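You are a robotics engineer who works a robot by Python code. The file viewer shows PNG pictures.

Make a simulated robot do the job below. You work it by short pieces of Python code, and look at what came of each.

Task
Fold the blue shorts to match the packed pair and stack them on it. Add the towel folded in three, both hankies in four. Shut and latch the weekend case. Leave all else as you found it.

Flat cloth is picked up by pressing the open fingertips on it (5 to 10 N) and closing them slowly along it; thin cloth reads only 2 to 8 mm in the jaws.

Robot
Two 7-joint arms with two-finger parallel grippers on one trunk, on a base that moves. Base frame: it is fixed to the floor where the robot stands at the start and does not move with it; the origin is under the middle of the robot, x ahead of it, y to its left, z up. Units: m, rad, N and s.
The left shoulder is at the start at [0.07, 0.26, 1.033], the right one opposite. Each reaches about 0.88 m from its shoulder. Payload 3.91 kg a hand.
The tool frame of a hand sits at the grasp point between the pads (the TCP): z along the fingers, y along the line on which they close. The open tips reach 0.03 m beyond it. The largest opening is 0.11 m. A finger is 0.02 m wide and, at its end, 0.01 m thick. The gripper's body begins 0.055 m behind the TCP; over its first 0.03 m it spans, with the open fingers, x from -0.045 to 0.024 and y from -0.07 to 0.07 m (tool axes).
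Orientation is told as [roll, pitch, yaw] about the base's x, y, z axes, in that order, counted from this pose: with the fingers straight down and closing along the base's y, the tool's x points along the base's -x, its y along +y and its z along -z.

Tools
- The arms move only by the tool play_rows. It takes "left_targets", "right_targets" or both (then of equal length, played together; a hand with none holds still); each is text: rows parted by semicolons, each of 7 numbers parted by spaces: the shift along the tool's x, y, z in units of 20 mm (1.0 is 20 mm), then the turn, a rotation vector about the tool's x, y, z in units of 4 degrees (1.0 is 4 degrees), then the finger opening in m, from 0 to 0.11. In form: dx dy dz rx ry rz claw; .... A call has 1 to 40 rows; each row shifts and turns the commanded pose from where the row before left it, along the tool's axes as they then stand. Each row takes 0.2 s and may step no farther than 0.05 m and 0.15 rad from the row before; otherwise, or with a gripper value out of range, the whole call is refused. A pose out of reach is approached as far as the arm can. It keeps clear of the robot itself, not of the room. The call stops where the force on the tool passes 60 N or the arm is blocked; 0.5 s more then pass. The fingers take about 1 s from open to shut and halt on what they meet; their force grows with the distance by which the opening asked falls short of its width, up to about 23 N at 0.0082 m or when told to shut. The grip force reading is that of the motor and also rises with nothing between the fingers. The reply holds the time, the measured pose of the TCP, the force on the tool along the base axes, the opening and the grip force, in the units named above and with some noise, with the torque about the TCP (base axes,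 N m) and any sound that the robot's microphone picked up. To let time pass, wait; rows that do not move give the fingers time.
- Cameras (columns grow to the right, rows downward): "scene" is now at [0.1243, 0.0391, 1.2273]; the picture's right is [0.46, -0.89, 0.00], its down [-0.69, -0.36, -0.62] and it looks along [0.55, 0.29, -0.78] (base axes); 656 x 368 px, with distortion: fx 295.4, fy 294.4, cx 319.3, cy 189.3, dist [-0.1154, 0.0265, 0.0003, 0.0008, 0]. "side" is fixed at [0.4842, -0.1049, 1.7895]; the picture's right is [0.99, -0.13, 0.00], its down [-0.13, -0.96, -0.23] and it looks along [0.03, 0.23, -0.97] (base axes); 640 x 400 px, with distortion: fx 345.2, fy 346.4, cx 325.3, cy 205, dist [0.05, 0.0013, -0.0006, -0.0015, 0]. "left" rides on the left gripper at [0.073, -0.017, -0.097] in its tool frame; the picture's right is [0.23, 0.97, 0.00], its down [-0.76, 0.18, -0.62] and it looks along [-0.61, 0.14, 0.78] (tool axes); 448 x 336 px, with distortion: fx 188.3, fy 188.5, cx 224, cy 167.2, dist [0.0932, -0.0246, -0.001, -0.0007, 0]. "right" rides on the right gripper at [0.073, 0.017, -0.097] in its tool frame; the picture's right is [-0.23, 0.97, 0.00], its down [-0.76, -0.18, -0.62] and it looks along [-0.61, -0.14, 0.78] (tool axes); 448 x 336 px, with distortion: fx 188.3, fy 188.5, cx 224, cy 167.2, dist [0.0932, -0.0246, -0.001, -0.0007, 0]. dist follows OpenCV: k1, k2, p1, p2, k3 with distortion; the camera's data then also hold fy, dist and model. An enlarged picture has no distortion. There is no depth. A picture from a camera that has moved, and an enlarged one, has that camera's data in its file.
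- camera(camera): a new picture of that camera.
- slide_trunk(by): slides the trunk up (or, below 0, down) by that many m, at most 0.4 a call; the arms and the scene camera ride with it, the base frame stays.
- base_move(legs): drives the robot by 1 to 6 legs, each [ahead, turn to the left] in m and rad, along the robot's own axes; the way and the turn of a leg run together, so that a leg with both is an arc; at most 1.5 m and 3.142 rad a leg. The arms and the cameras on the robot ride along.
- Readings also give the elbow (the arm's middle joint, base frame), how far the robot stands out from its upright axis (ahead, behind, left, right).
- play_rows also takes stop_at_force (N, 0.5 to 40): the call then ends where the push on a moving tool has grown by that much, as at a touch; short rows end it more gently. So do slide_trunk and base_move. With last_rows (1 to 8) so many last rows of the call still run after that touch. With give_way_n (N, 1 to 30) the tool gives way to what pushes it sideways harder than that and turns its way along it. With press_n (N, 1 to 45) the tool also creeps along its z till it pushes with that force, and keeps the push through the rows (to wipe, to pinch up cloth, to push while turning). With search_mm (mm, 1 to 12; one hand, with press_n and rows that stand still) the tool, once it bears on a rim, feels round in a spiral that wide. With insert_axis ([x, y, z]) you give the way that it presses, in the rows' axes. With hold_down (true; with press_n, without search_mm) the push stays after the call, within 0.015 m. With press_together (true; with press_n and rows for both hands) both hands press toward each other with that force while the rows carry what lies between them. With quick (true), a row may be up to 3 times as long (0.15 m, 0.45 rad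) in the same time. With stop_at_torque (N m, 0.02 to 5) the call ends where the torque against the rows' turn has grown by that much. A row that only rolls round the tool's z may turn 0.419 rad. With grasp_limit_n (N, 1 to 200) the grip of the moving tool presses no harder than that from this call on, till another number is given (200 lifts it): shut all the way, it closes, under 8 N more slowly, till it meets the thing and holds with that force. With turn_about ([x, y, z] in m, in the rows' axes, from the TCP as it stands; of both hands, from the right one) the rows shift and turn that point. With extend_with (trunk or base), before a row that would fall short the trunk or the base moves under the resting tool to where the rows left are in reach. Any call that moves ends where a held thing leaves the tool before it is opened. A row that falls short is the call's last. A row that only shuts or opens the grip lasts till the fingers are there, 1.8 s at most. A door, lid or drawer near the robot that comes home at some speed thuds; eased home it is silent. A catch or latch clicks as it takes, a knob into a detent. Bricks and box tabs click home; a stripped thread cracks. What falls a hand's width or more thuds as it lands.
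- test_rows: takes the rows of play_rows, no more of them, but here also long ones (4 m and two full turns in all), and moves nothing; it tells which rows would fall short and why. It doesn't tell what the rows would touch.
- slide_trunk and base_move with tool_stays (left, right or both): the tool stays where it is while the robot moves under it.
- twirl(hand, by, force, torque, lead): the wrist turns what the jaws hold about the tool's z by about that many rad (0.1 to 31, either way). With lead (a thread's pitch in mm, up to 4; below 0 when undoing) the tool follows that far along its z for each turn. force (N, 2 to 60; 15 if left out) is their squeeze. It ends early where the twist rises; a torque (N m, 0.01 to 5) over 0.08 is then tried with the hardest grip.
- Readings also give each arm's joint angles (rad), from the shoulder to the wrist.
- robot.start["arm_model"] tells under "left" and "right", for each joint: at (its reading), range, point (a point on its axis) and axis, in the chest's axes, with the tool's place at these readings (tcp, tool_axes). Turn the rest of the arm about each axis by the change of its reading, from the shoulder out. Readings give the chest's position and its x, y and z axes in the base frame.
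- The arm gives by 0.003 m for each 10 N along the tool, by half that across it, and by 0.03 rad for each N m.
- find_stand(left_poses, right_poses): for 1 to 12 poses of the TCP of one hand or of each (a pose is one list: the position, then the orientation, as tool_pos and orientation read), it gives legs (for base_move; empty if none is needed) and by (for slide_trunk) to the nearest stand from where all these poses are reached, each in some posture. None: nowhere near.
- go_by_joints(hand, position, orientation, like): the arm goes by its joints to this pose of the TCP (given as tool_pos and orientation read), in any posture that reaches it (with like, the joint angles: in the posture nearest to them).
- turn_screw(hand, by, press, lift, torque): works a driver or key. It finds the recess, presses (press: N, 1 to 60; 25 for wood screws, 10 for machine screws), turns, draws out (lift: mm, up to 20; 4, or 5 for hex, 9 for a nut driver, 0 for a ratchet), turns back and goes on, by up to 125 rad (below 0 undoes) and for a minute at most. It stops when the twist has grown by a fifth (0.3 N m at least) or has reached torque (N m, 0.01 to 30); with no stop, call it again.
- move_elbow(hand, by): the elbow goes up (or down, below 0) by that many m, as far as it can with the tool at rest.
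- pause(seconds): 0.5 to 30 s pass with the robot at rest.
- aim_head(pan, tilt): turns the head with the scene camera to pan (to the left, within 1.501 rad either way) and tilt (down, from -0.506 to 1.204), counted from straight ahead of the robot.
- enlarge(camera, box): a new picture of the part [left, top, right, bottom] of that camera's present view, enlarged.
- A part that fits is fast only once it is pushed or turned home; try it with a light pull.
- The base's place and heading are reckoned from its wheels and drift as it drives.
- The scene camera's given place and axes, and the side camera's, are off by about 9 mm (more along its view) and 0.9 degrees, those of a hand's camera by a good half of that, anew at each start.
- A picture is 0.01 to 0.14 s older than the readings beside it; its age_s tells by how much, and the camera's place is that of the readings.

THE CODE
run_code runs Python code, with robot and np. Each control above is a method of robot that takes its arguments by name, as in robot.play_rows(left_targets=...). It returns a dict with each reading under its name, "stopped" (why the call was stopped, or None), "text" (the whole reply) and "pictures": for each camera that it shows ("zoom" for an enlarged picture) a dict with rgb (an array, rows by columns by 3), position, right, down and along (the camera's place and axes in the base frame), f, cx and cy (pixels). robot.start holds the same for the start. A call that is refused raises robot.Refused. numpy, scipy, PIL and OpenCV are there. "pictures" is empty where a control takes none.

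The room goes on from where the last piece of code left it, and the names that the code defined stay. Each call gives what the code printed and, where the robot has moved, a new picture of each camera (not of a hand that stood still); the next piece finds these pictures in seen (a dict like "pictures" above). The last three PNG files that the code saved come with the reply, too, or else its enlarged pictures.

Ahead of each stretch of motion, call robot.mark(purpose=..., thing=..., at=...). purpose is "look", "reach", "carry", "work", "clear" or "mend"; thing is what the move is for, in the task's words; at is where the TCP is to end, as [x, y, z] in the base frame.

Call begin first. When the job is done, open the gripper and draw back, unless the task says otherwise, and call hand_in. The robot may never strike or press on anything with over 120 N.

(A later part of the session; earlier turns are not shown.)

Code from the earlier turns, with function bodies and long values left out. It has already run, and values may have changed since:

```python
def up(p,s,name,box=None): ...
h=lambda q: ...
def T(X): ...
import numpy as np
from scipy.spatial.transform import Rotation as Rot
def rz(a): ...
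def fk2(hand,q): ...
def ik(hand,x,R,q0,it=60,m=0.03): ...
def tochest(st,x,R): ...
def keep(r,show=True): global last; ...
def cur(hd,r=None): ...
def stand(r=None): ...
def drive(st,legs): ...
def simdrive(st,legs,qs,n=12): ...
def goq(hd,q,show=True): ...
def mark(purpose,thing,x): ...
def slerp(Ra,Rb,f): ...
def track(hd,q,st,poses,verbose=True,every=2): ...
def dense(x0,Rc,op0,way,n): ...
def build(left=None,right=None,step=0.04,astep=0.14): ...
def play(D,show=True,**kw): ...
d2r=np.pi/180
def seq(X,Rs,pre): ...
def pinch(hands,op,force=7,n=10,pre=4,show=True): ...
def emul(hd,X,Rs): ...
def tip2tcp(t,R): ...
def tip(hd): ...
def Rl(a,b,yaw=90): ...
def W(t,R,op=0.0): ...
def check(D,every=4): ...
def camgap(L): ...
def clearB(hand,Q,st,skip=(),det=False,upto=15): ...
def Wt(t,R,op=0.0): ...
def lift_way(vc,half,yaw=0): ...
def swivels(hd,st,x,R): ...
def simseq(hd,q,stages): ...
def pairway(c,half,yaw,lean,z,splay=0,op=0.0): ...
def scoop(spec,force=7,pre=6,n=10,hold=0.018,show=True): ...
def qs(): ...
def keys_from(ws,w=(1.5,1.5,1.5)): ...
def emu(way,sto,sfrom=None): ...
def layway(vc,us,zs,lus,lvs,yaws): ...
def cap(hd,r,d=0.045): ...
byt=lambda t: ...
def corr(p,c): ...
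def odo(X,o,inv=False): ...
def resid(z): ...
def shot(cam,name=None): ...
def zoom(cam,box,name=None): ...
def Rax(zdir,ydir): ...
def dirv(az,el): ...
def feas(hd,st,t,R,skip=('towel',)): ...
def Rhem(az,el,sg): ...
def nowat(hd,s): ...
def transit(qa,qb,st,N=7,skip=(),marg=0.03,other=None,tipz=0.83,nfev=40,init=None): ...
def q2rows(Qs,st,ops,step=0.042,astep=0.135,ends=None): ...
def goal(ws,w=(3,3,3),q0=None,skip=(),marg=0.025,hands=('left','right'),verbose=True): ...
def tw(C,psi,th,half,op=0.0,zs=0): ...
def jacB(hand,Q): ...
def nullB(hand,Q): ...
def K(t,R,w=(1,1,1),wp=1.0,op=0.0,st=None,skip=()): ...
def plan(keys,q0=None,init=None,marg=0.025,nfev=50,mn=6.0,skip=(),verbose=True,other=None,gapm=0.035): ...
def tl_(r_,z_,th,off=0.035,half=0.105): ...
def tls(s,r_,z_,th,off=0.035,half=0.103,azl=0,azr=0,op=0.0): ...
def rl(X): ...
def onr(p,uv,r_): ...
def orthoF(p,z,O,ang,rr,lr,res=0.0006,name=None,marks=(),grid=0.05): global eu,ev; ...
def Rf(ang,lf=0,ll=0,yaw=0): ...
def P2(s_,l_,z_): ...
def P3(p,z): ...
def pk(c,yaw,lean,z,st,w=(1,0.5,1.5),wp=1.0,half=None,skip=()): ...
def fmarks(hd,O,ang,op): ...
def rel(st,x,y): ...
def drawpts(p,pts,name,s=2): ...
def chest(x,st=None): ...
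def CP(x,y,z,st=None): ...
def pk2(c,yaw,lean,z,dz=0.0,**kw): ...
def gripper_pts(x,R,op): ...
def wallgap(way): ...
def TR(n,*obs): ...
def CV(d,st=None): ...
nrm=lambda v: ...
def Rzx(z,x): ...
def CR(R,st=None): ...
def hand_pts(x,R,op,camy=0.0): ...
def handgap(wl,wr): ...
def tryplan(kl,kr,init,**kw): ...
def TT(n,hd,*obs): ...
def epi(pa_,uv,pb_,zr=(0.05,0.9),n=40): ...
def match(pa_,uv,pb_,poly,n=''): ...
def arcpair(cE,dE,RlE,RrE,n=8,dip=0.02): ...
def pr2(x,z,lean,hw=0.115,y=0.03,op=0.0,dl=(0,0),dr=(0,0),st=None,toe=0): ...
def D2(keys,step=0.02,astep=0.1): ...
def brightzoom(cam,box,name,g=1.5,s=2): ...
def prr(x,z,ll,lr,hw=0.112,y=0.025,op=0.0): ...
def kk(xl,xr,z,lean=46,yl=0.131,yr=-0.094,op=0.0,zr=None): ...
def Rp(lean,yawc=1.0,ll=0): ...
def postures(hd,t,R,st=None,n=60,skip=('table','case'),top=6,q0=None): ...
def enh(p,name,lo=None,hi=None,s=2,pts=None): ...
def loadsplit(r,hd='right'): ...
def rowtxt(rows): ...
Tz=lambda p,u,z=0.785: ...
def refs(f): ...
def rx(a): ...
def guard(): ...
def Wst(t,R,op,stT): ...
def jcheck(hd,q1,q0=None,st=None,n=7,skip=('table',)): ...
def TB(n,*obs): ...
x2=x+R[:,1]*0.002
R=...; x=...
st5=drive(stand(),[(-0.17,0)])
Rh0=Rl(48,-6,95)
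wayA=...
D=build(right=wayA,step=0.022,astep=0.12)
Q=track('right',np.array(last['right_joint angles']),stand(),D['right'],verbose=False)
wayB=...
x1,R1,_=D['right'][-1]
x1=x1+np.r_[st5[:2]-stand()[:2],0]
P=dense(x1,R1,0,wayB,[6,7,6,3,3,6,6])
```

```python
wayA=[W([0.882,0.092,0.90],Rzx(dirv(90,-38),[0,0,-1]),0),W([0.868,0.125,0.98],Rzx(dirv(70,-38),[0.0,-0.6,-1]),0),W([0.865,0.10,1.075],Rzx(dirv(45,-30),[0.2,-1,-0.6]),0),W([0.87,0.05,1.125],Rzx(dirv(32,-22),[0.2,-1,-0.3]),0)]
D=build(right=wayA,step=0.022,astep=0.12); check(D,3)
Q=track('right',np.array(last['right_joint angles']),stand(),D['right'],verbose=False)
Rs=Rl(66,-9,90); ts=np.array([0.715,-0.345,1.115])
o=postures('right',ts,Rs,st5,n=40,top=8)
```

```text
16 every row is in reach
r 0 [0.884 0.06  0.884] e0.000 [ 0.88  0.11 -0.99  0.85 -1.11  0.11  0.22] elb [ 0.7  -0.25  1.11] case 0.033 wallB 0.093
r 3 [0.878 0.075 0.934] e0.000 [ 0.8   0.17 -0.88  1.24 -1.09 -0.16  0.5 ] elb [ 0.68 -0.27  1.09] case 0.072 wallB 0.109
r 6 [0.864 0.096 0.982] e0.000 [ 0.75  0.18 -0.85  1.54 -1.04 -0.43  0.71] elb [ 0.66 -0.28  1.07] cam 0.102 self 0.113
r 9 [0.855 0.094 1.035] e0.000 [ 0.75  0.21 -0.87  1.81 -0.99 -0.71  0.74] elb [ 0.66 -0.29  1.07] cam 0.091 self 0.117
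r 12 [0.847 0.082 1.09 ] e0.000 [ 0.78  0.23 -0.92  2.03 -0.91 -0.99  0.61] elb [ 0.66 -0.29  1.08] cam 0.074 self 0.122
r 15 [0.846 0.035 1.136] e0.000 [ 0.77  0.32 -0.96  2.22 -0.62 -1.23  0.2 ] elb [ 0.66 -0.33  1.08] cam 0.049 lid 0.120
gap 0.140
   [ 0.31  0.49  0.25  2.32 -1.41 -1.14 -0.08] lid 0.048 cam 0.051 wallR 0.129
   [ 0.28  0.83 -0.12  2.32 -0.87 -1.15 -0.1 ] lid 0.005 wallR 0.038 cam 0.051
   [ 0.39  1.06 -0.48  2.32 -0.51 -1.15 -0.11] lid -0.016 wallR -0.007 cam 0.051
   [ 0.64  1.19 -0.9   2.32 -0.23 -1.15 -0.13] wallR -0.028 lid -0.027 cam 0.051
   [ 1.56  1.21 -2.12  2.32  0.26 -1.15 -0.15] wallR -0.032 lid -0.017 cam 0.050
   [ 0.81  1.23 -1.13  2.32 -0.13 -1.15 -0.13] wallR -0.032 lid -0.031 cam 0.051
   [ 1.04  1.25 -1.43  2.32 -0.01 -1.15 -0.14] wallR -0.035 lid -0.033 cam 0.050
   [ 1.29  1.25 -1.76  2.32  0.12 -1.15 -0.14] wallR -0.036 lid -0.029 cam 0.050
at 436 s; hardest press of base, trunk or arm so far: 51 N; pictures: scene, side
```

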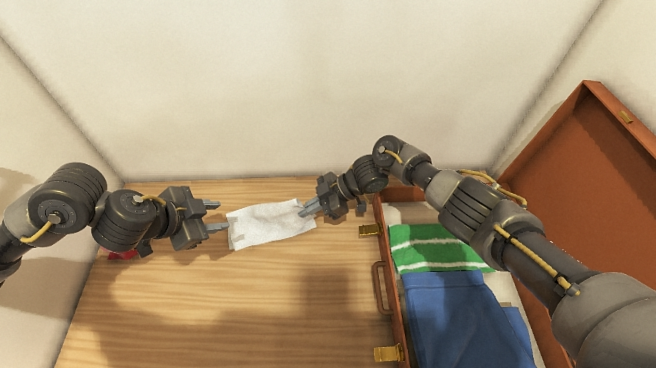

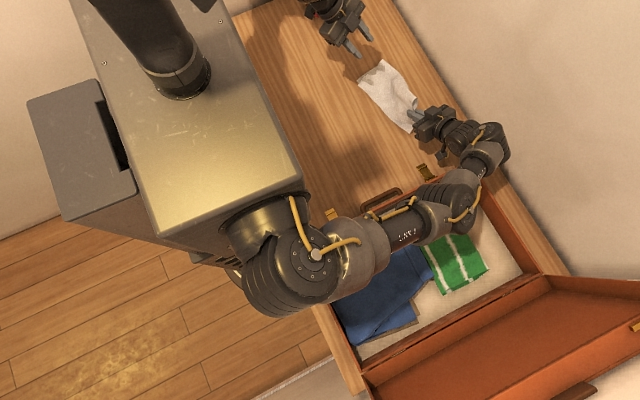

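```python
def drapeway(v,u0=0.715,zt=0.82,Lh=0.225,l0=56):
    return [W([u0,v,zt+Lh+0.025],Rl(l0,-9,90),0),W([u0+0.025,v,zt+Lh-0.01],Rl(50,-9,90),0),W([u0+0.145,v,zt+0.105],Rl(45,-9,90),0),W([u0+0.025,v,zt+0.02],Rl(45,-9,90),0)]
for v,stx in [(-0.345,st5),(-0.225,st5),(-0.345,drive(stand(),[(-0.17,-0.25)]))]:
    print('== slot',v,stx.round(3))
    Rs=Rl(62,-9,90); ts=np.array([0.715,v,1.11])
    o=postures('right',ts,Rs,stx,n=50,top=3)
    if not o: continue
    P=dense(tip2tcp(ts,Rs),Rs,0,drapeway(v),[3,3,6,6]); track('right',o[0][1],stx,P,every=4)
```

```text
== slot -0.345 [ 0.165  0.053 -0.047  1.334]
   [ 0.35  0.26 -0.18  2.31  1.42 -1.55 -2.78] lid 0.049 self 0.103 cam 0.108
   [ 0.35 -0.04  0.15  2.31  0.98 -1.55 -2.78] self 0.047 lid 0.049 cam 0.109
   [ 0.46 -0.34  0.52  2.31  0.51 -1.55 -2.78] self 0.015 lid 0.049 cam 0.109
r 0 [ 0.689 -0.341  1.111] e0.000 [ 0.34  0.26 -0.19  2.29  1.42 -1.55 -2.78] elb [ 0.37 -0.31  1.  ] lid 0.049 case 0.091
r 4 [ 0.708 -0.341  1.065] e0.000 [ 0.36  0.19 -0.15  2.12  1.42 -1.55 -2.86] elb [ 0.38 -0.28  1.  ] lid 0.050 case 0.087
r 8 [ 0.778 -0.341  1.   ] e0.000 [ 0.55 -0.34  0.56  1.79  0.65 -1.23 -2.94] elb [ 0.44 -0.11  1.04] self 0.031 lid 0.051
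r 12 [ 0.819 -0.341  0.932] e0.000 [ 0.62 -0.35  0.74  1.5   0.4  -1.01 -2.81] elb [ 0.46 -0.11  1.05] self 0.041 case 0.048
r 16 [ 0.739 -0.341  0.875] e0.000 [ 0.35 -0.35  0.74  1.66  0.03 -1.02 -2.49] elb [ 0.37 -0.11  1.  ] case -0.009 self -0.005
r 17 [ 0.719 -0.341  0.861] e0.000 [ 0.29 -0.35  0.75  1.68 -0.07 -1.01 -2.41] elb [ 0.35 -0.11  0.99] case -0.023 self -0.013
== slot -0.225 [ 0.165  0.053 -0.047  1.334]
   [ 0.28  0.13  0.    2.37 -0.79 -1.56 -0.79] cam 0.030 self 0.078 lid 0.169
   [ 0.3  -0.13  0.28  2.38 -1.09 -1.54 -0.86] self 0.027 cam 0.034 lid 0.169
   [ 0.36  0.49 -0.39  2.37 -0.38 -1.57 -0.68] cam 0.026 lid 0.072 self 0.146
r 0 [ 0.689 -0.221  1.111] e0.000 [ 0.27  0.13  0.    2.35 -0.79 -1.56 -0.79] elb [ 0.35 -0.27  0.98] cam 0.030 self 0.077
r 4 [ 0.708 -0.221  1.065] e0.000 [ 0.29  0.14 -0.03  2.2  -0.81 -1.57 -0.75] elb [ 0.36 -0.27  0.98] cam 0.028 self 0.079
r 8 [ 0.778 -0.221  1.   ] e0.000 [ 0.56  0.49 -0.58  1.83 -0.69 -1.34 -0.29] elb [ 0.42 -0.38  1.06] cam 0.036 lid 0.065
r 12 [ 0.819 -0.221  0.932] e0.000 [ 0.69  0.52 -0.9   1.54 -0.39 -1.13 -0.34] elb [ 0.45 -0.39  1.08] case 0.048 cam 0.052
r 16 [ 0.739 -0.221  0.875] e0.000 [ 0.61  0.64 -1.19  1.7  -0.04 -1.14 -0.36] elb [ 0.41 -0.42  1.08] case -0.009 lid 0.024
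r 17 [ 0.719 -0.221  0.861] e0.000 [ 0.61  0.67 -1.28  1.72  0.08 -1.14 -0.38] elb [ 0.4  -0.43  1.08] case -0.023 lid 0.018
== slot -0.345 [ 0.168  0.074 -0.297  1.334]
   [ 0.51  0.07  0.25  2.04 -1.42 -1.24 -0.56] cam 0.046 lid 0.049 self 0.085
   [ 0.58  0.5  -0.27  2.07 -1.08 -1.12 -0.23] lid 0.041 cam 0.053 wallR 0.107
   [ 1.96  0.66 -2.51  2.1  -0.07 -0.96  0.56] wallR 0.040 lid 0.049 cam 0.074
r 0 [ 0.689 -0.341  1.111] e0.000 [ 0.51  0.07  0.24  2.02 -1.41 -1.26 -0.57] elb [ 0.35 -0.29  1.02] cam 0.045 lid 0.049
r 4 [ 0.708 -0.341  1.065] e0.000 [ 0.49  0.11  0.11  1.88 -1.15 -1.3  -0.73] elb [ 0.34 -0.3   1.02] cam 0.046 lid 0.050
r 8 [ 0.778 -0.341  1.   ] e0.000 [ 0.59  0.28 -0.34  1.53 -0.56 -1.1  -0.92] elb [ 0.35 -0.35  1.05] lid 0.051 cam 0.065
r 12 [ 0.819 -0.341  0.932] e0.000 [ 0.68  0.24 -0.51  1.19 -0.34 -0.89 -1.02] elb [ 0.38 -0.34  1.06] case 0.048 lid 0.051
r 16 [ 0.739 -0.341  0.875] e0.000 [ 0.46  0.35 -0.55  1.4  -0.25 -0.87 -1.  ] elb [ 0.3  -0.36  1.02] case -0.009 lid 0.051
r 17 [ 0.719 -0.341  0.861] e0.000 [ 0.41  0.38 -0.56  1.44 -0.22 -0.85 -1.  ] elb [ 0.28 -0.36  1.02] case -0.023 lid 0.051
at 436 s; hardest press of base, trunk or arm so far: 51 N; pictures: none, as the robot has not moved
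```

```python
leg5=(-0.17,-0.25); st5=drive(stand(),[leg5])
Rs=Rl(60,-9,90); ts=np.array([0.715,-0.345,1.10])
qS,e=ik('right',*tochest(st5,tip2tcp(ts,Rs),Rs),np.array([0.5,0.15,0.12,2.02,-1.3,-1.25,-0.55]),m=0.05); print(qS.round(2),e)
jcheck('right',qS,Q[-1],st5)
for f in (0.25,0.5,0.75): print((rz(st5[2])@fk2('right',Q[-1]+(qS-Q[-1])*f)[1])[:,[2,1]].T.round(2).tolist())
simdrive(stand(),[leg5],{'left':qs()['left'],'right':Q[-1]},4)
D=build(right=wayA,step=0.022,astep=0.12)
mark('carry','white hanky',D['right'][-1][0]); play(D)
z3=brightzoom('scene',[215,90,415,265],'b.png',1.1); pl=shot('left'); up(pl,2,'a.png')
```

```text
[ 0.52  0.14  0.16  2.03 -1.42 -1.24 -0.45] 9.307262840808585e-05
r [ 0.688 -0.054  1.125] cam 0.049 lid 0.083
r [ 0.712 -0.091  1.144] cam 0.047 lid 0.092
r [ 0.73  -0.137  1.155] cam 0.045 lid 0.102
r [ 0.74  -0.187  1.157] cam 0.044 lid 0.111
r [ 0.741 -0.241  1.148] cam 0.044 self 0.111
r [ 0.733 -0.294  1.129] cam 0.044 lid 0.093
r [ 0.715 -0.345  1.1  ] cam 0.045 lid 0.049
[[0.92, 0.18, -0.35], [-0.38, 0.18, -0.91]]
[[0.93, 0.06, -0.36], [-0.37, 0.08, -0.93]]
[[0.91, -0.04, -0.41], [-0.41, -0.01, -0.91]]
[ 0.33  0.04 -0.05  1.33] col0.285 l [0.79 0.25 1.01] rail 0.055 r [0.85 0.04 1.14] cam 0.049
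[ 0.28  0.05 -0.13  1.33] col0.239 l [0.75 0.22 1.01] rail 0.064 r [ 0.79 -0.    1.14] cam 0.049
[ 0.22  0.06 -0.21  1.33] col0.193 l [0.7  0.19 1.01] rail 0.071 r [ 0.73 -0.03  1.14] cam 0.049
[ 0.17  0.07 -0.3   1.33] col0.149 l [0.66 0.16 1.01] rail 0.079 r [ 0.66 -0.06  1.14] cam 0.049
t 439.7 stopped: None stand [ 0.334  0.045 -0.047  1.334]
  l [0.7854 0.252  1.0126] lean [ 32. -28.] yaw-64 open 0.04 grip 0.0 F [-0.5 -0.3 -0.4] q [ 0.65  0.93 -0.79  2.36 -1.2  -0.68  1.31] rail 0.055
  r [0.8448 0.0341 1.1365] lean [65. 53.] yaw73 open 0.0022 grip 23.0 F [0.3 0.9 0. ] q [ 0.76  0.33 -0.96  2.22 -0.61 -1.23  0.18] cam 0.048
   > right joints allow a turn about the tool's z of: [2.443, -4.189]
   > hardest press of base, trunk or arm so far: 51 N
at 441 s; hardest press of base, trunk or arm so far: 51 N; pictures: scene, right, side, b.png, a.png
```

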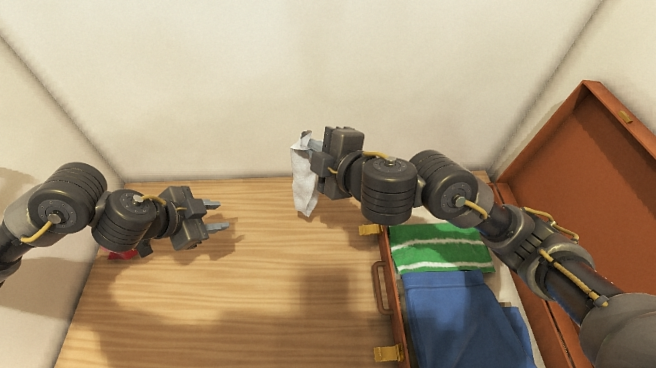

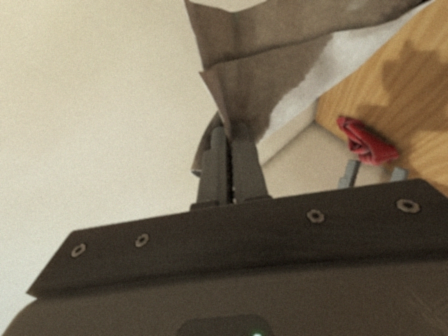

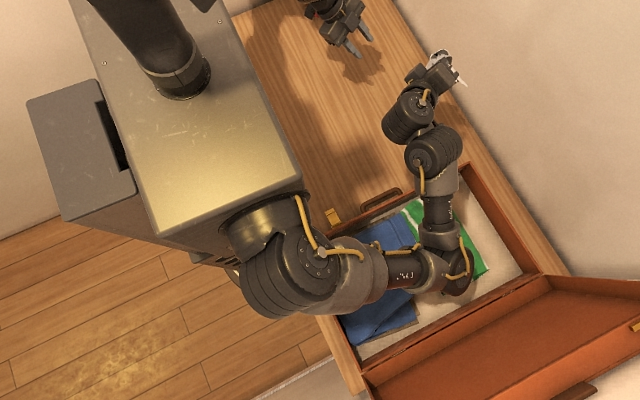

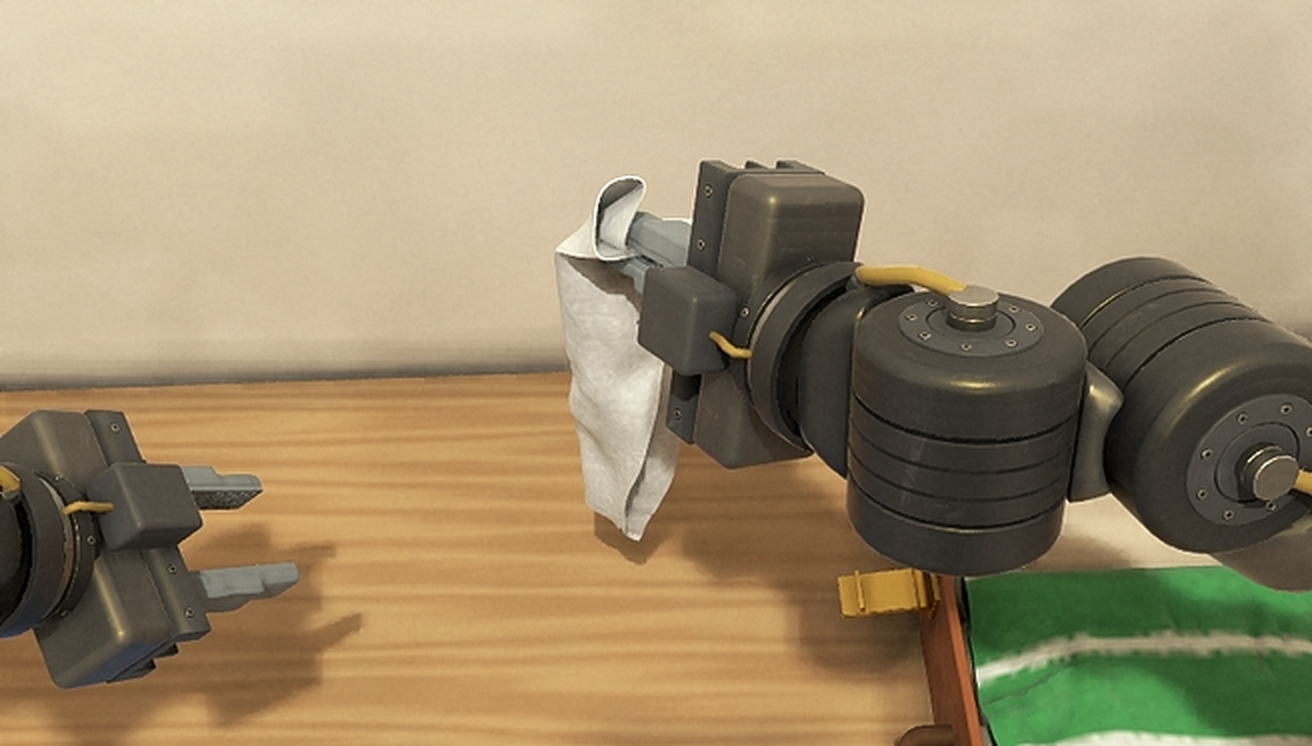

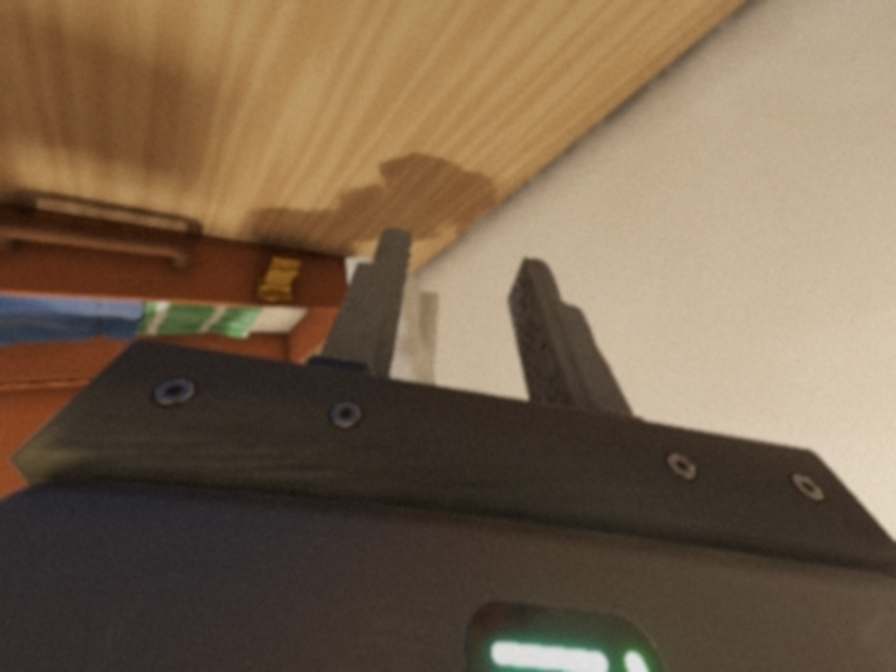

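```python
guard()
mark('carry','white hanky',tip2tcp(ts,Rs))
keep(robot.base_move(legs=[list(leg5)]),False); st5=stand(); print(st5)
qS,e=ik('right',*tochest(st5,tip2tcp(ts,Rs),Rs),np.array([0.52,0.2,0.08,2.03,-1.33,-1.24,-0.45]),m=0.09); print(qS.round(2),e)
jcheck('right',qS,n=4)
if e<0.002:
    goq('right',qS)
    ps=shot('scene'); pr=shot('right'); up(ps,2,'a.png'); up(pr,2,'b.png')
```

```text
restored ['f']
[ 0.1592  0.0753 -0.2979  1.3337]
[ 0.52  0.2   0.07  2.   -1.28 -1.22 -0.5 ] 1.4773994481792388e-05
r [ 0.677 -0.053  1.125] cam 0.048 lid 0.086
r [ 0.721 -0.137  1.148] cam 0.045 lid 0.101
r [ 0.735 -0.241  1.141] cam 0.045 lid 0.111
r [ 0.715 -0.345  1.1  ] cam 0.047 lid 0.049
t 444.4 stopped: None stand [ 0.162  0.075 -0.298  1.333]
  l [0.6501 0.1641 1.0123] lean [ 26. -34.] yaw-78 open 0.04 grip 0.0 F [-0.4 -0.2 -0.6] q [ 0.65  0.93 -0.79  2.36 -1.2  -0.68  1.31] rail 0.079
  r [ 0.6893 -0.3412  1.1146] lean [ 60. -15.] yaw98 open 0.0022 grip 22.8 F [ 0.6  0.5 -0.6] q [ 0.79  0.73 -0.71  2.03 -0.88 -1.04 -0.01] lid 0.011
   > hardest press of base, trunk or arm so far: 51 N
at 445 s; hardest press of base, trunk or arm so far: 51 N; pictures: scene, right, left, side, a.png, b.png
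```

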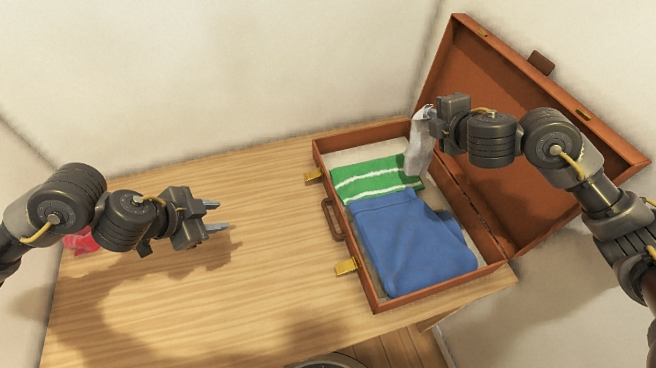

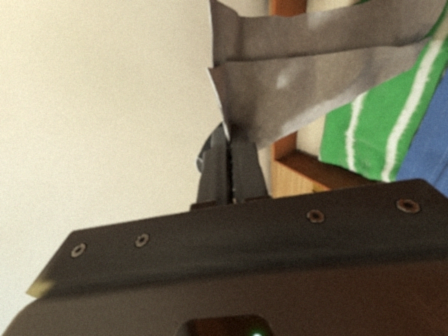

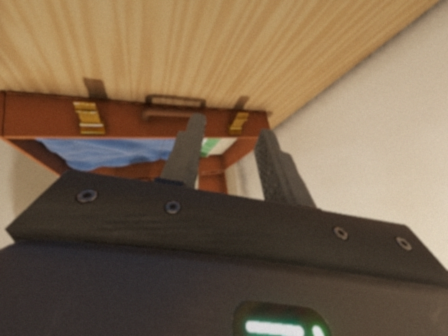

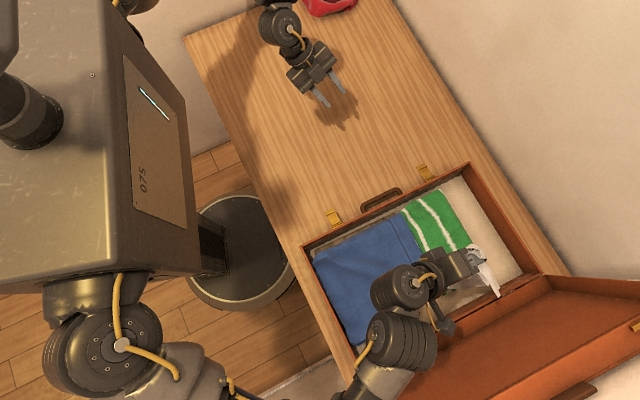

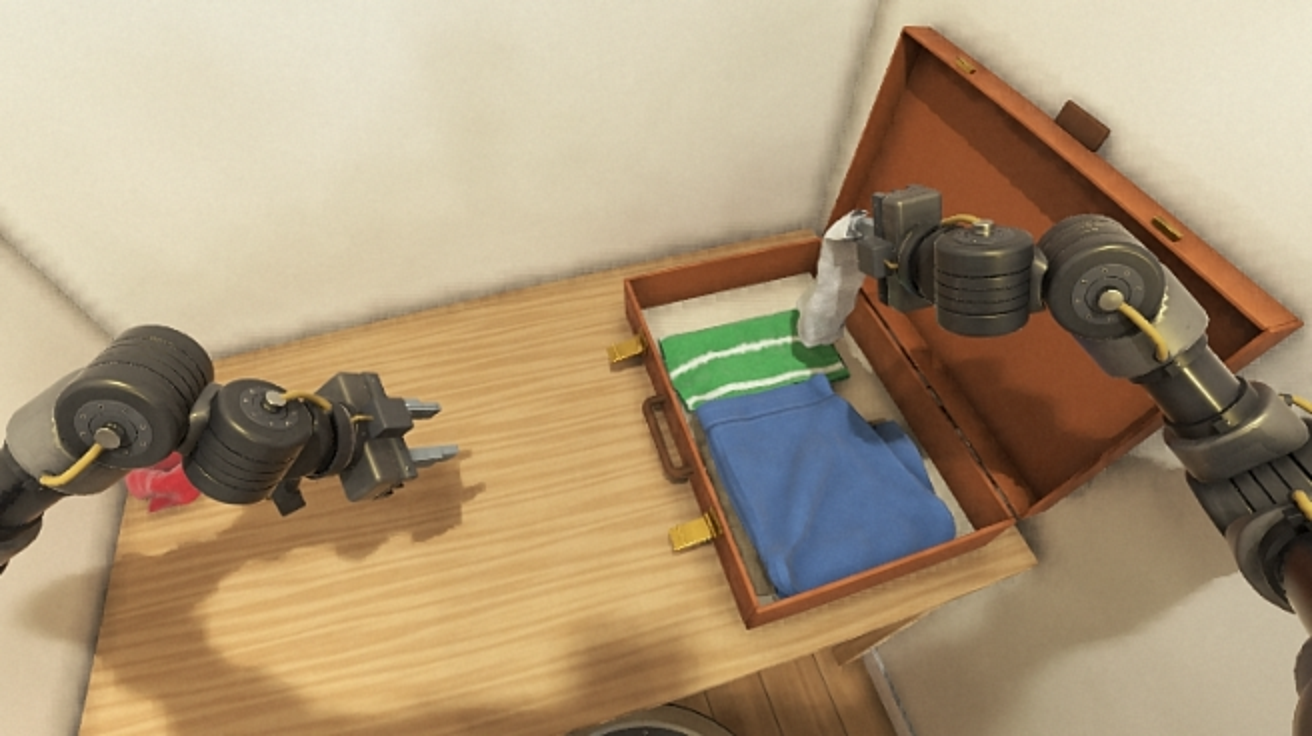

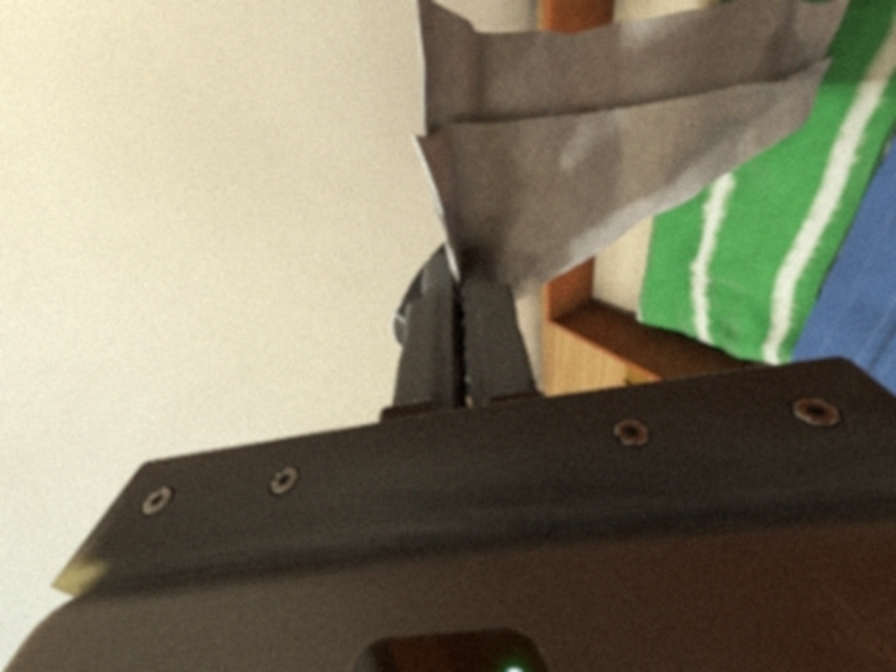

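```python
print(T(last['right_elbow']))
mark('carry','white hanky',cur('right')[0])
keep(robot.move_elbow(hand='right',by=-0.07)); print(T(last['right_elbow']))
z3=brightzoom('scene',[350,80,470,200],'a.png',1.1); pr=shot('right'); up(pr,2,'b.png')
z2=brightzoom('side',[420,220,520,315],'c.png',1.1)
```

```text
[ 0.3    -0.4869  1.142 ]
t 446.1 stopped: None stand [ 0.162  0.076 -0.298  1.334]
  l [0.6503 0.1643 1.0123] lean [ 26. -34.] yaw-78 open 0.04 grip 0.1 F [-0.4 -0.1 -0.5] q [ 0.65  0.93 -0.79  2.36 -1.2  -0.68  1.31] rail 0.079
  r [ 0.6892 -0.3412  1.114 ] lean [ 60. -15.] yaw98 open 0.0022 grip 23.1 F [ 0.5  0.5 -0.1] q [ 0.59  0.49 -0.28  2.02 -1.1  -1.12 -0.24] lid 0.043
   > hardest press of base, trunk or arm so far: 51 N
[ 0.3067 -0.4184  1.069 ]
at 447 s; hardest press of base, trunk or arm so far: 51 N; pictures: scene, side, a.png, b.png, c.png
```

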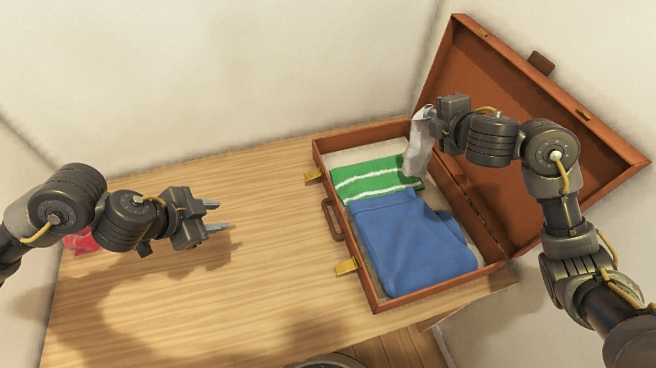

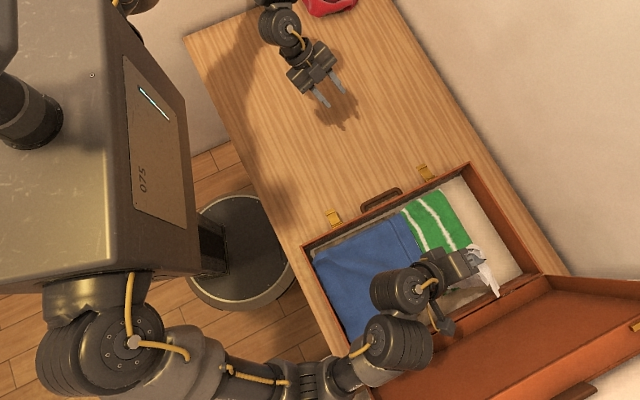

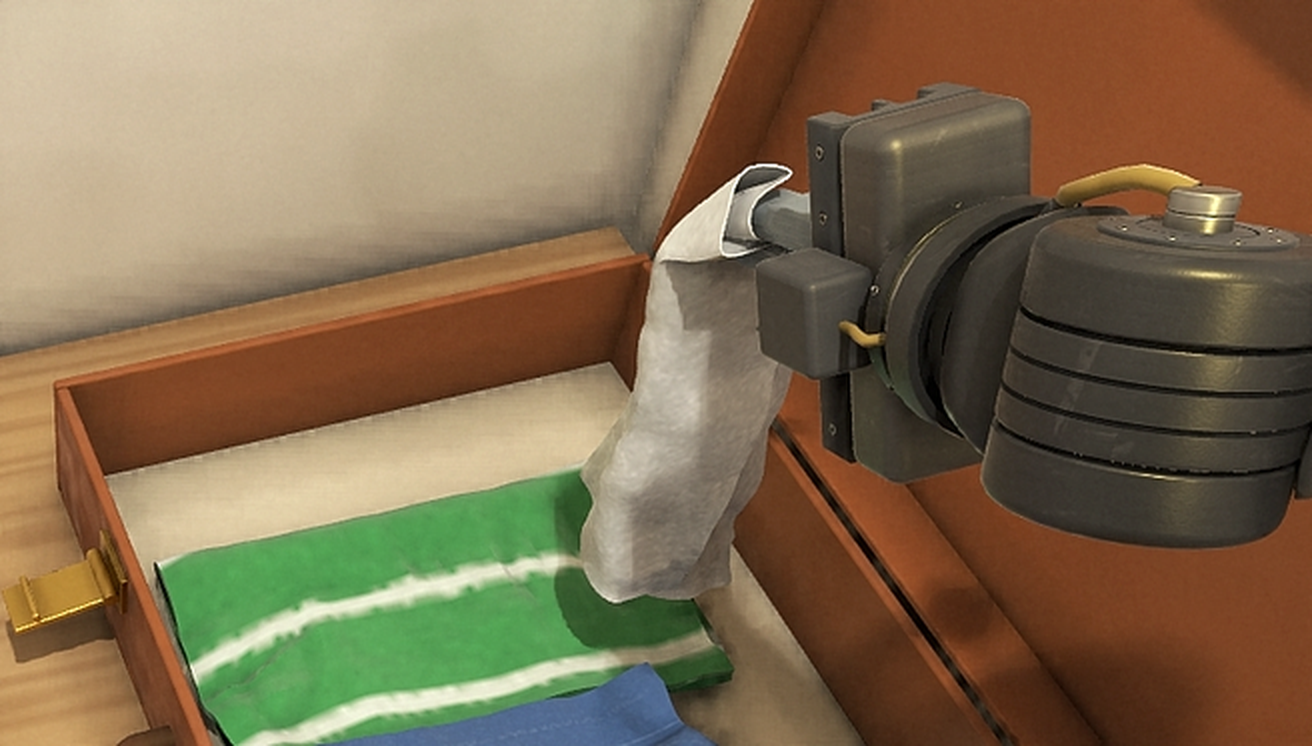

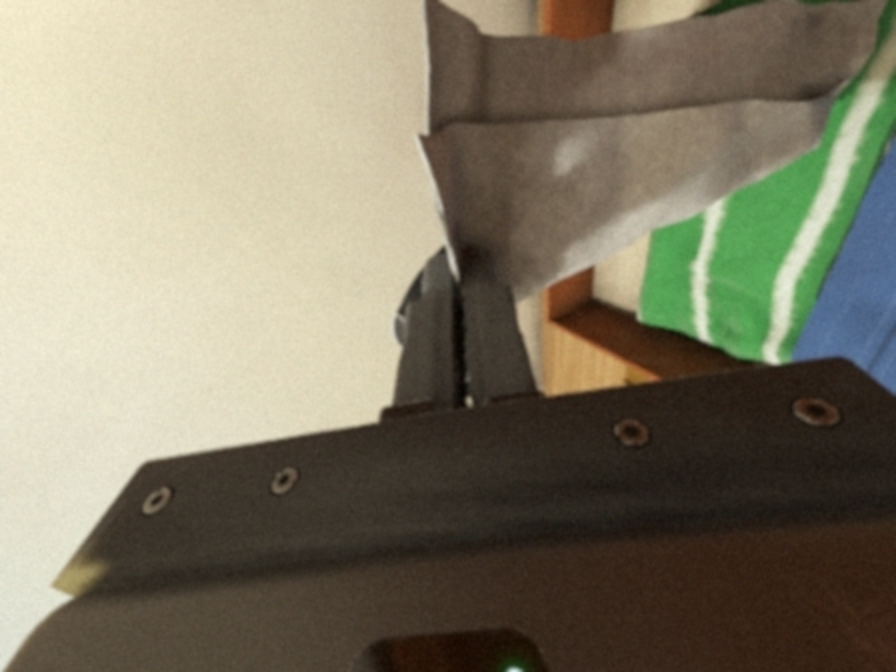

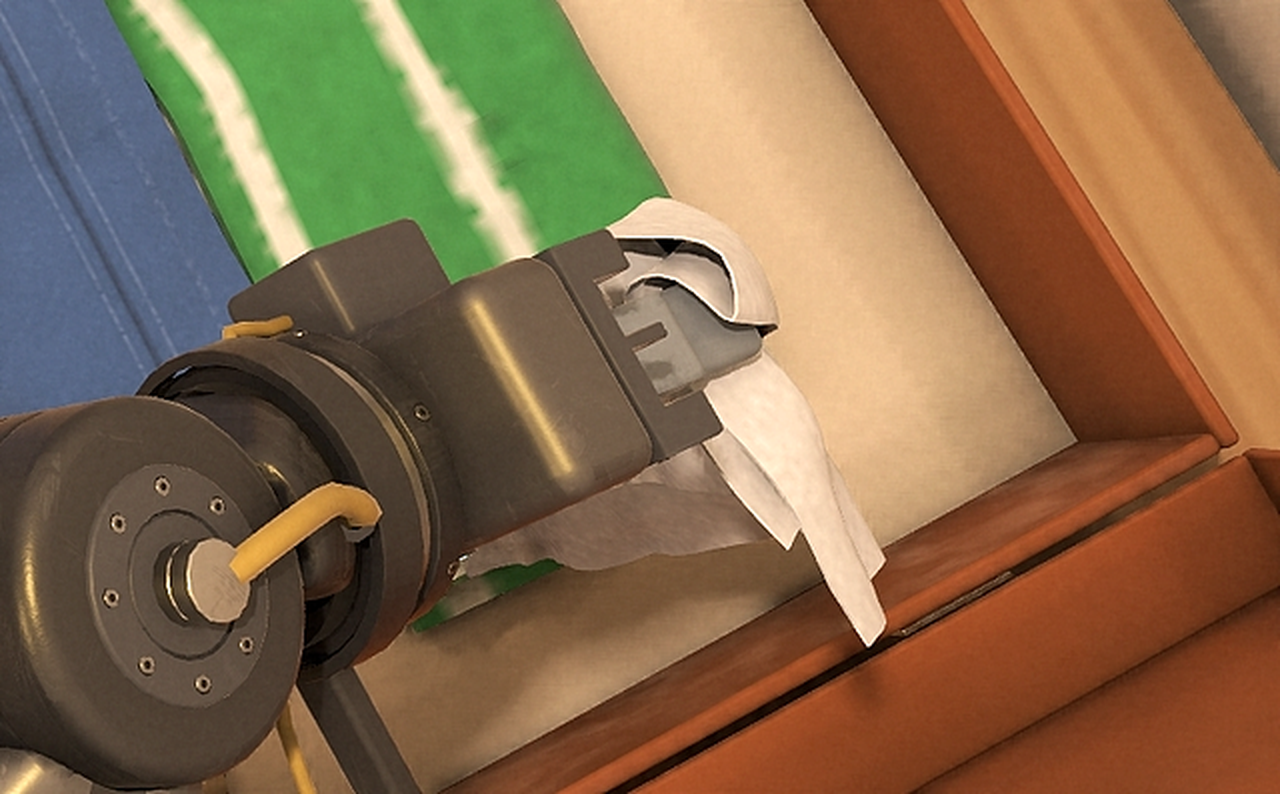

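```python
for ln in (15,25,35):
    D=build(right=[W([0.715,-0.345,1.075],Rl(ln,-9,90),0)],step=0.02); print('lean',ln); check(D,20)
left_=shot('left'); zl=brightzoom('left',[150,60,280,190],'a.png',1.1)
z3=brightzoom('scene',[385,95,455,190],'b.png',1.2); zr=brightzoom('right',[200,0,448,170],'c.png',1.2)
```

```text
lean 15
6 every row is in reach
r 0 [ 0.692 -0.341  1.112] e0.000 [ 0.84  0.58 -0.54  1.95 -1.41 -1.04  0.26] elb [ 0.34 -0.46  1.14] lid 0.010 cam 0.062
r 5 [ 0.707 -0.34   1.104] e0.000 [ 1.68  0.46 -1.69  1.44 -1.41 -0.18  0.68] elb [ 0.45 -0.43  1.37] lid 0.054 wallR 0.100
gap 0.390
lean 25
5 every row is in reach
r 0 [ 0.692 -0.341  1.112] e0.000 [ 0.81  0.56 -0.49  1.95 -1.42 -1.06  0.22] elb [ 0.34 -0.45  1.13] lid 0.015 cam 0.060
r 4 [ 0.702 -0.34   1.102] e0.000 [ 1.56  0.57 -1.5   1.63 -1.41 -0.42  0.72] elb [ 0.42 -0.46  1.33] lid 0.053 wallR 0.069
gap 0.390
lean 35
4 every row is in reach
r 0 [ 0.691 -0.341  1.11 ] e0.000 [ 0.76  0.52 -0.41  1.96 -1.42 -1.09  0.15] elb [ 0.34 -0.44  1.11] lid 0.023 cam 0.058
r 3 [ 0.698 -0.341  1.099] e0.000 [ 1.38  0.64 -1.28  1.77 -1.41 -0.65  0.68] elb [ 0.4  -0.48  1.28] lid 0.003 wallR 0.050
gap 0.390
at 447 s; hardest press of base, trunk or arm so far: 51 N; pictures: scene, side, a.png, b.png, c.png
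```

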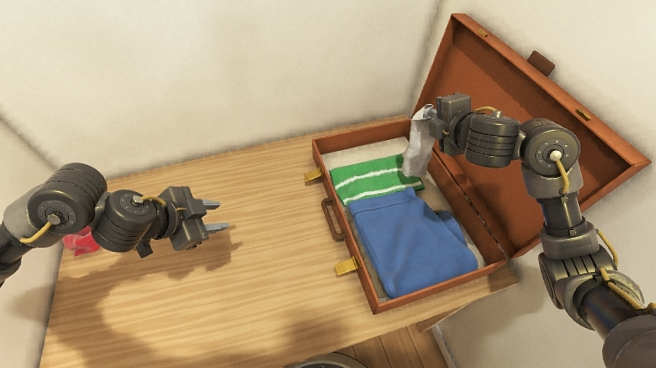

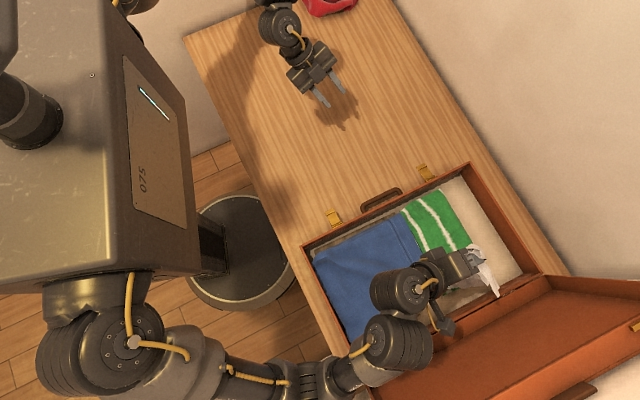

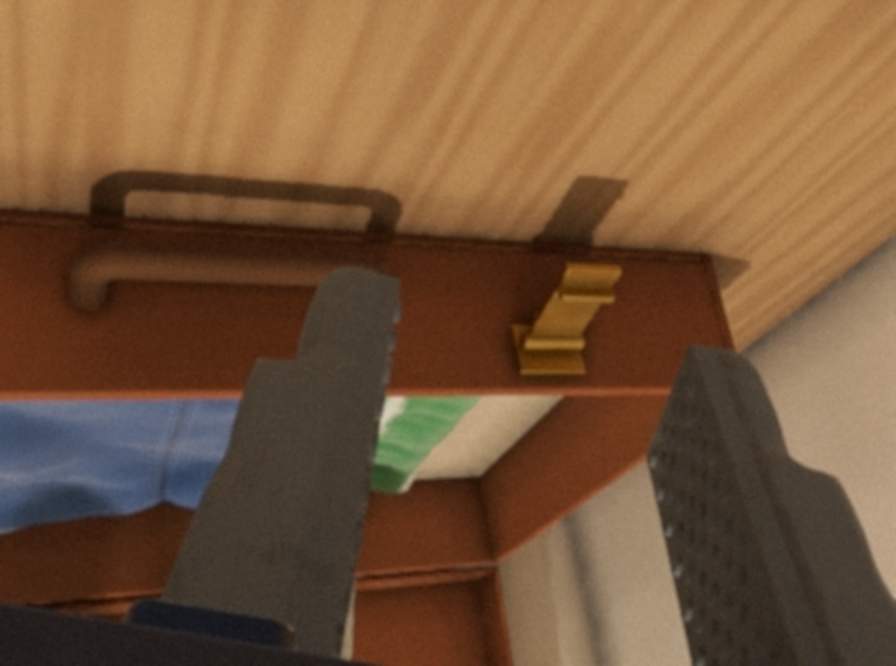

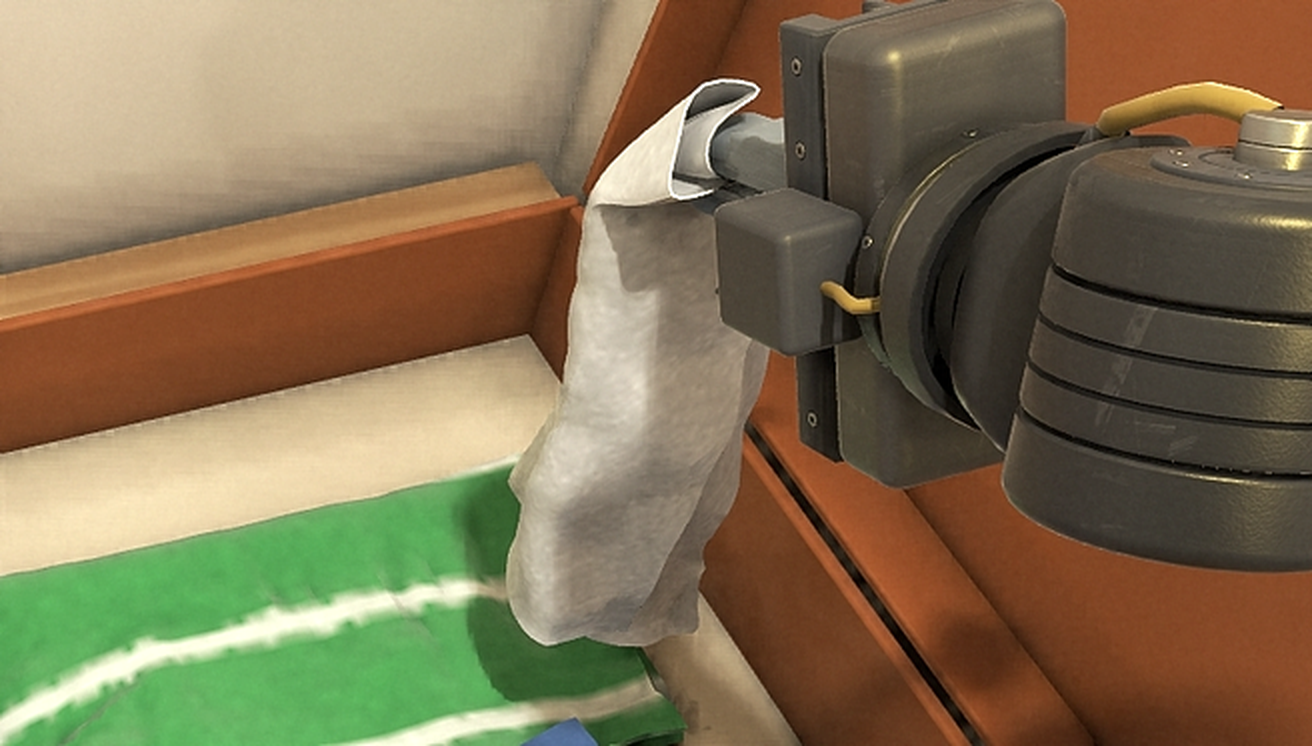

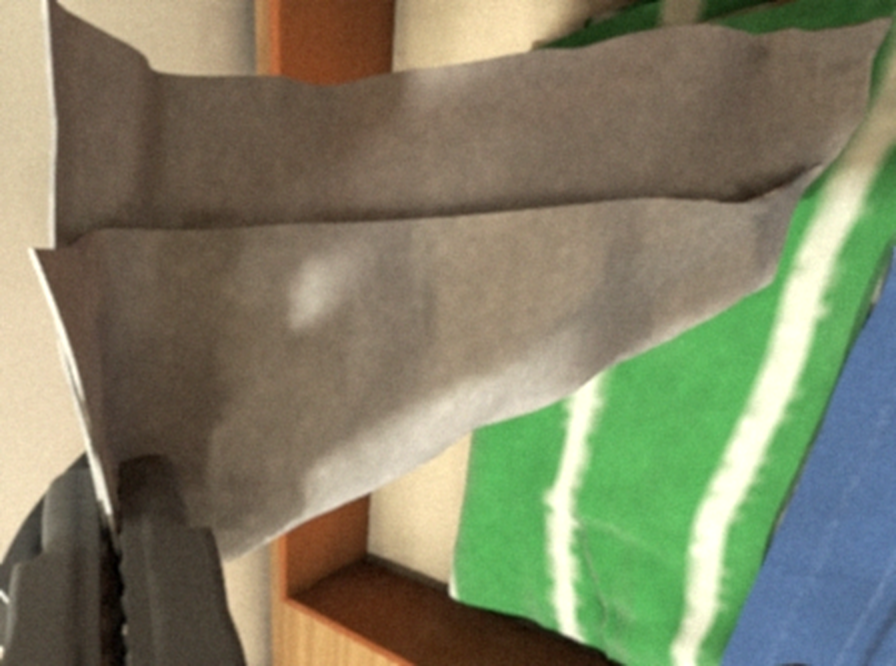

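```python
print(tip('right'))
TB('far corner',(z3,h((697,632))),(zr,h((890,18))))
for u in [(588,638),(600,640),(640,647)]: TB('near corner',(z3,h(u)),(zr,h((820,165))))
for u in [(520,630),(545,645),(510,600)]: TB('left ext',(z3,h(u)),(zr,h((773,282))))
TB('top near corner',(z2,h((790,548))),(zr,h((35,250))))
TB('top far corner',(z2,h((868,645))),(zr,h((48,0))))
TB('top loop a',(z2,h((778,327))),(z3,h((758,90))))
TB('top loop b',(z2,h((655,198))),(z3,h((592,203))))
for u in [(510,482),(545,425)]: print([Tz(z3,u,z_).round(3) for z_ in (0.87,0.89,0.91)])
```

```text
[ 0.7151 -0.345   1.0993]
far corner [ 0.702 -0.408  0.869] [0.001 0.001]
near corner [ 0.715 -0.375  0.858] [0.0044 0.0044]
near corner [ 0.712 -0.376  0.862] [0.0028 0.0028]
near corner [ 0.701 -0.379  0.877] [0.0023 0.0023]
left ext [ 0.716 -0.345  0.87 ] [0.0068 0.0068]
left ext [ 0.709 -0.347  0.874] [0.002 0.002]
left ext [ 0.719 -0.344  0.877] [0.0125 0.0125]
top near corner [ 0.702 -0.394  1.111] [0.0019 0.0019]
top far corner [ 0.71  -0.424  1.099] [0.0025 0.0025]
top loop a [ 0.717 -0.349  1.123] [0.0033 0.0033]
top loop b [ 0.727 -0.314  1.083] [0.002 0.002]
[array([ 0.792, -0.375,  0.87 ]), array([ 0.777, -0.362,  0.89 ]), array([ 0.762, -0.35 ,  0.91 ])]
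[array([ 0.816, -0.402,  0.87 ]), array([ 0.8  , -0.389,  0.89 ]), array([ 0.784, -0.375,  0.91 ])]
at 447 s; hardest press of base, trunk or arm so far: 51 N; pictures: none, as the robot has not moved
```

```python
def rollR(R,deg): return R@Rot.from_rotvec([0,0,deg*d2r]).as_matrix()
Rc=cur('right')[1]
way=[W([0.725,-0.29,1.115],rollR(Rl(62,-9,90),-25),0),W([0.735,-0.235,1.125],rollR(Rl(65,-9,90),-85),0)]
D=build(right=way,step=0.025,astep=0.13); check(D,3)
print(D['right'][-1][1][:,0])
```

```text
13 every row is in reach
r 0 [ 0.692 -0.327  1.118] e0.000 [ 0.61  0.48 -0.32  2.03 -1.09 -1.15 -0.31] elb [ 0.31 -0.42  1.07] lid 0.050 cam 0.051
r 3 [ 0.699 -0.286  1.129] e0.000 [ 0.69  0.46 -0.47  2.06 -1.09 -1.23 -0.52] elb [ 0.34 -0.41  1.08] cam 0.047 lid 0.054
r 6 [ 0.702 -0.268  1.132] e0.000 [ 0.77  0.5  -0.64  2.07 -1.   -1.26 -0.8 ] elb [ 0.35 -0.42  1.1 ] lid 0.045 cam 0.051
r 9 [ 0.705 -0.25   1.135] e0.000 [ 0.87  0.53 -0.82  2.07 -0.94 -1.28 -1.04] elb [ 0.36 -0.44  1.13] lid 0.026 cam 0.057
r 12 [ 0.708 -0.231  1.137] e0.000 [ 0.99  0.54 -0.99  2.07 -0.92 -1.3  -1.26] elb [ 0.38 -0.44  1.16] lid 0.011 cam 0.065
gap 0.310
[ 0.4153 -0.0067  0.9097]
at 447 s; hardest press of base, trunk or arm so far: 51 N; pictures: scene, side
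```

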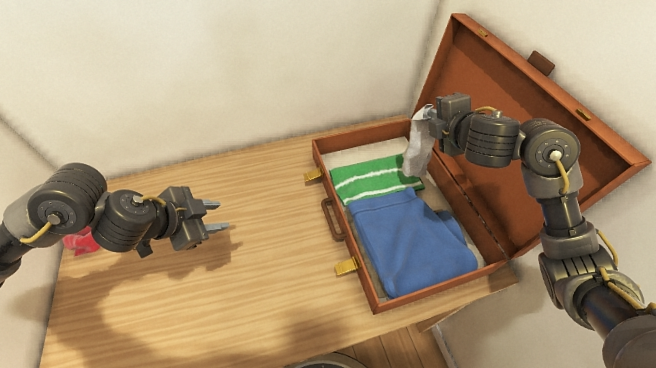

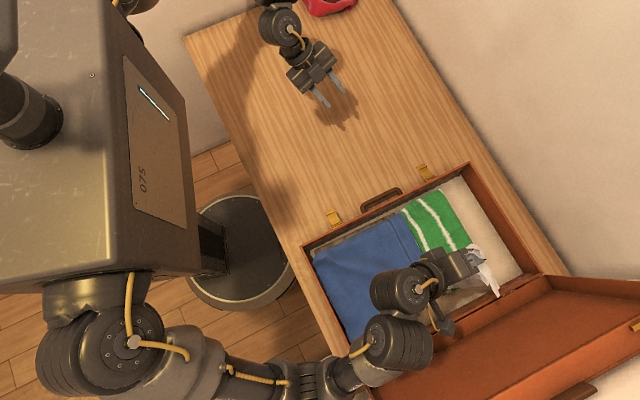

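```python
R1=Rzx(dirv(-22,-28),[-0.2,-1,0.45]); R2=Rzx(dirv(-25,-25),[0,-0.2,1])
way=[W([0.73,-0.28,1.115],R1,0),W([0.75,-0.22,1.125],R2,0)]
D=build(right=way,step=0.025,astep=0.13); check(D,3)
```

```text
10 every row is in reach
r 0 [ 0.695 -0.318  1.119] e0.000 [ 0.64  0.42 -0.34  2.03 -1.17 -1.28 -0.2 ] elb [ 0.33 -0.4   1.07] cam 0.041 lid 0.060
r 3 [ 0.708 -0.261  1.13 ] e0.000 [ 0.69  0.17 -0.37  1.98 -1.38 -1.65 -0.32] elb [ 0.39 -0.32  1.06] cam 0.013 self 0.112
r 6 [ 0.717 -0.235  1.134] e0.000 [ 0.73  0.12 -0.45  1.93 -1.42 -1.73 -0.62] elb [ 0.4  -0.3   1.07] cam 0.013 self 0.107
r 9 [ 0.725 -0.209  1.138] e0.000 [ 0.78  0.09 -0.56  1.89 -1.42 -1.79 -0.91] elb [ 0.42 -0.29  1.08] cam 0.020 self 0.107
gap 0.271
at 447 s; hardest press of base, trunk or arm so far: 51 N; pictures: scene, side
```

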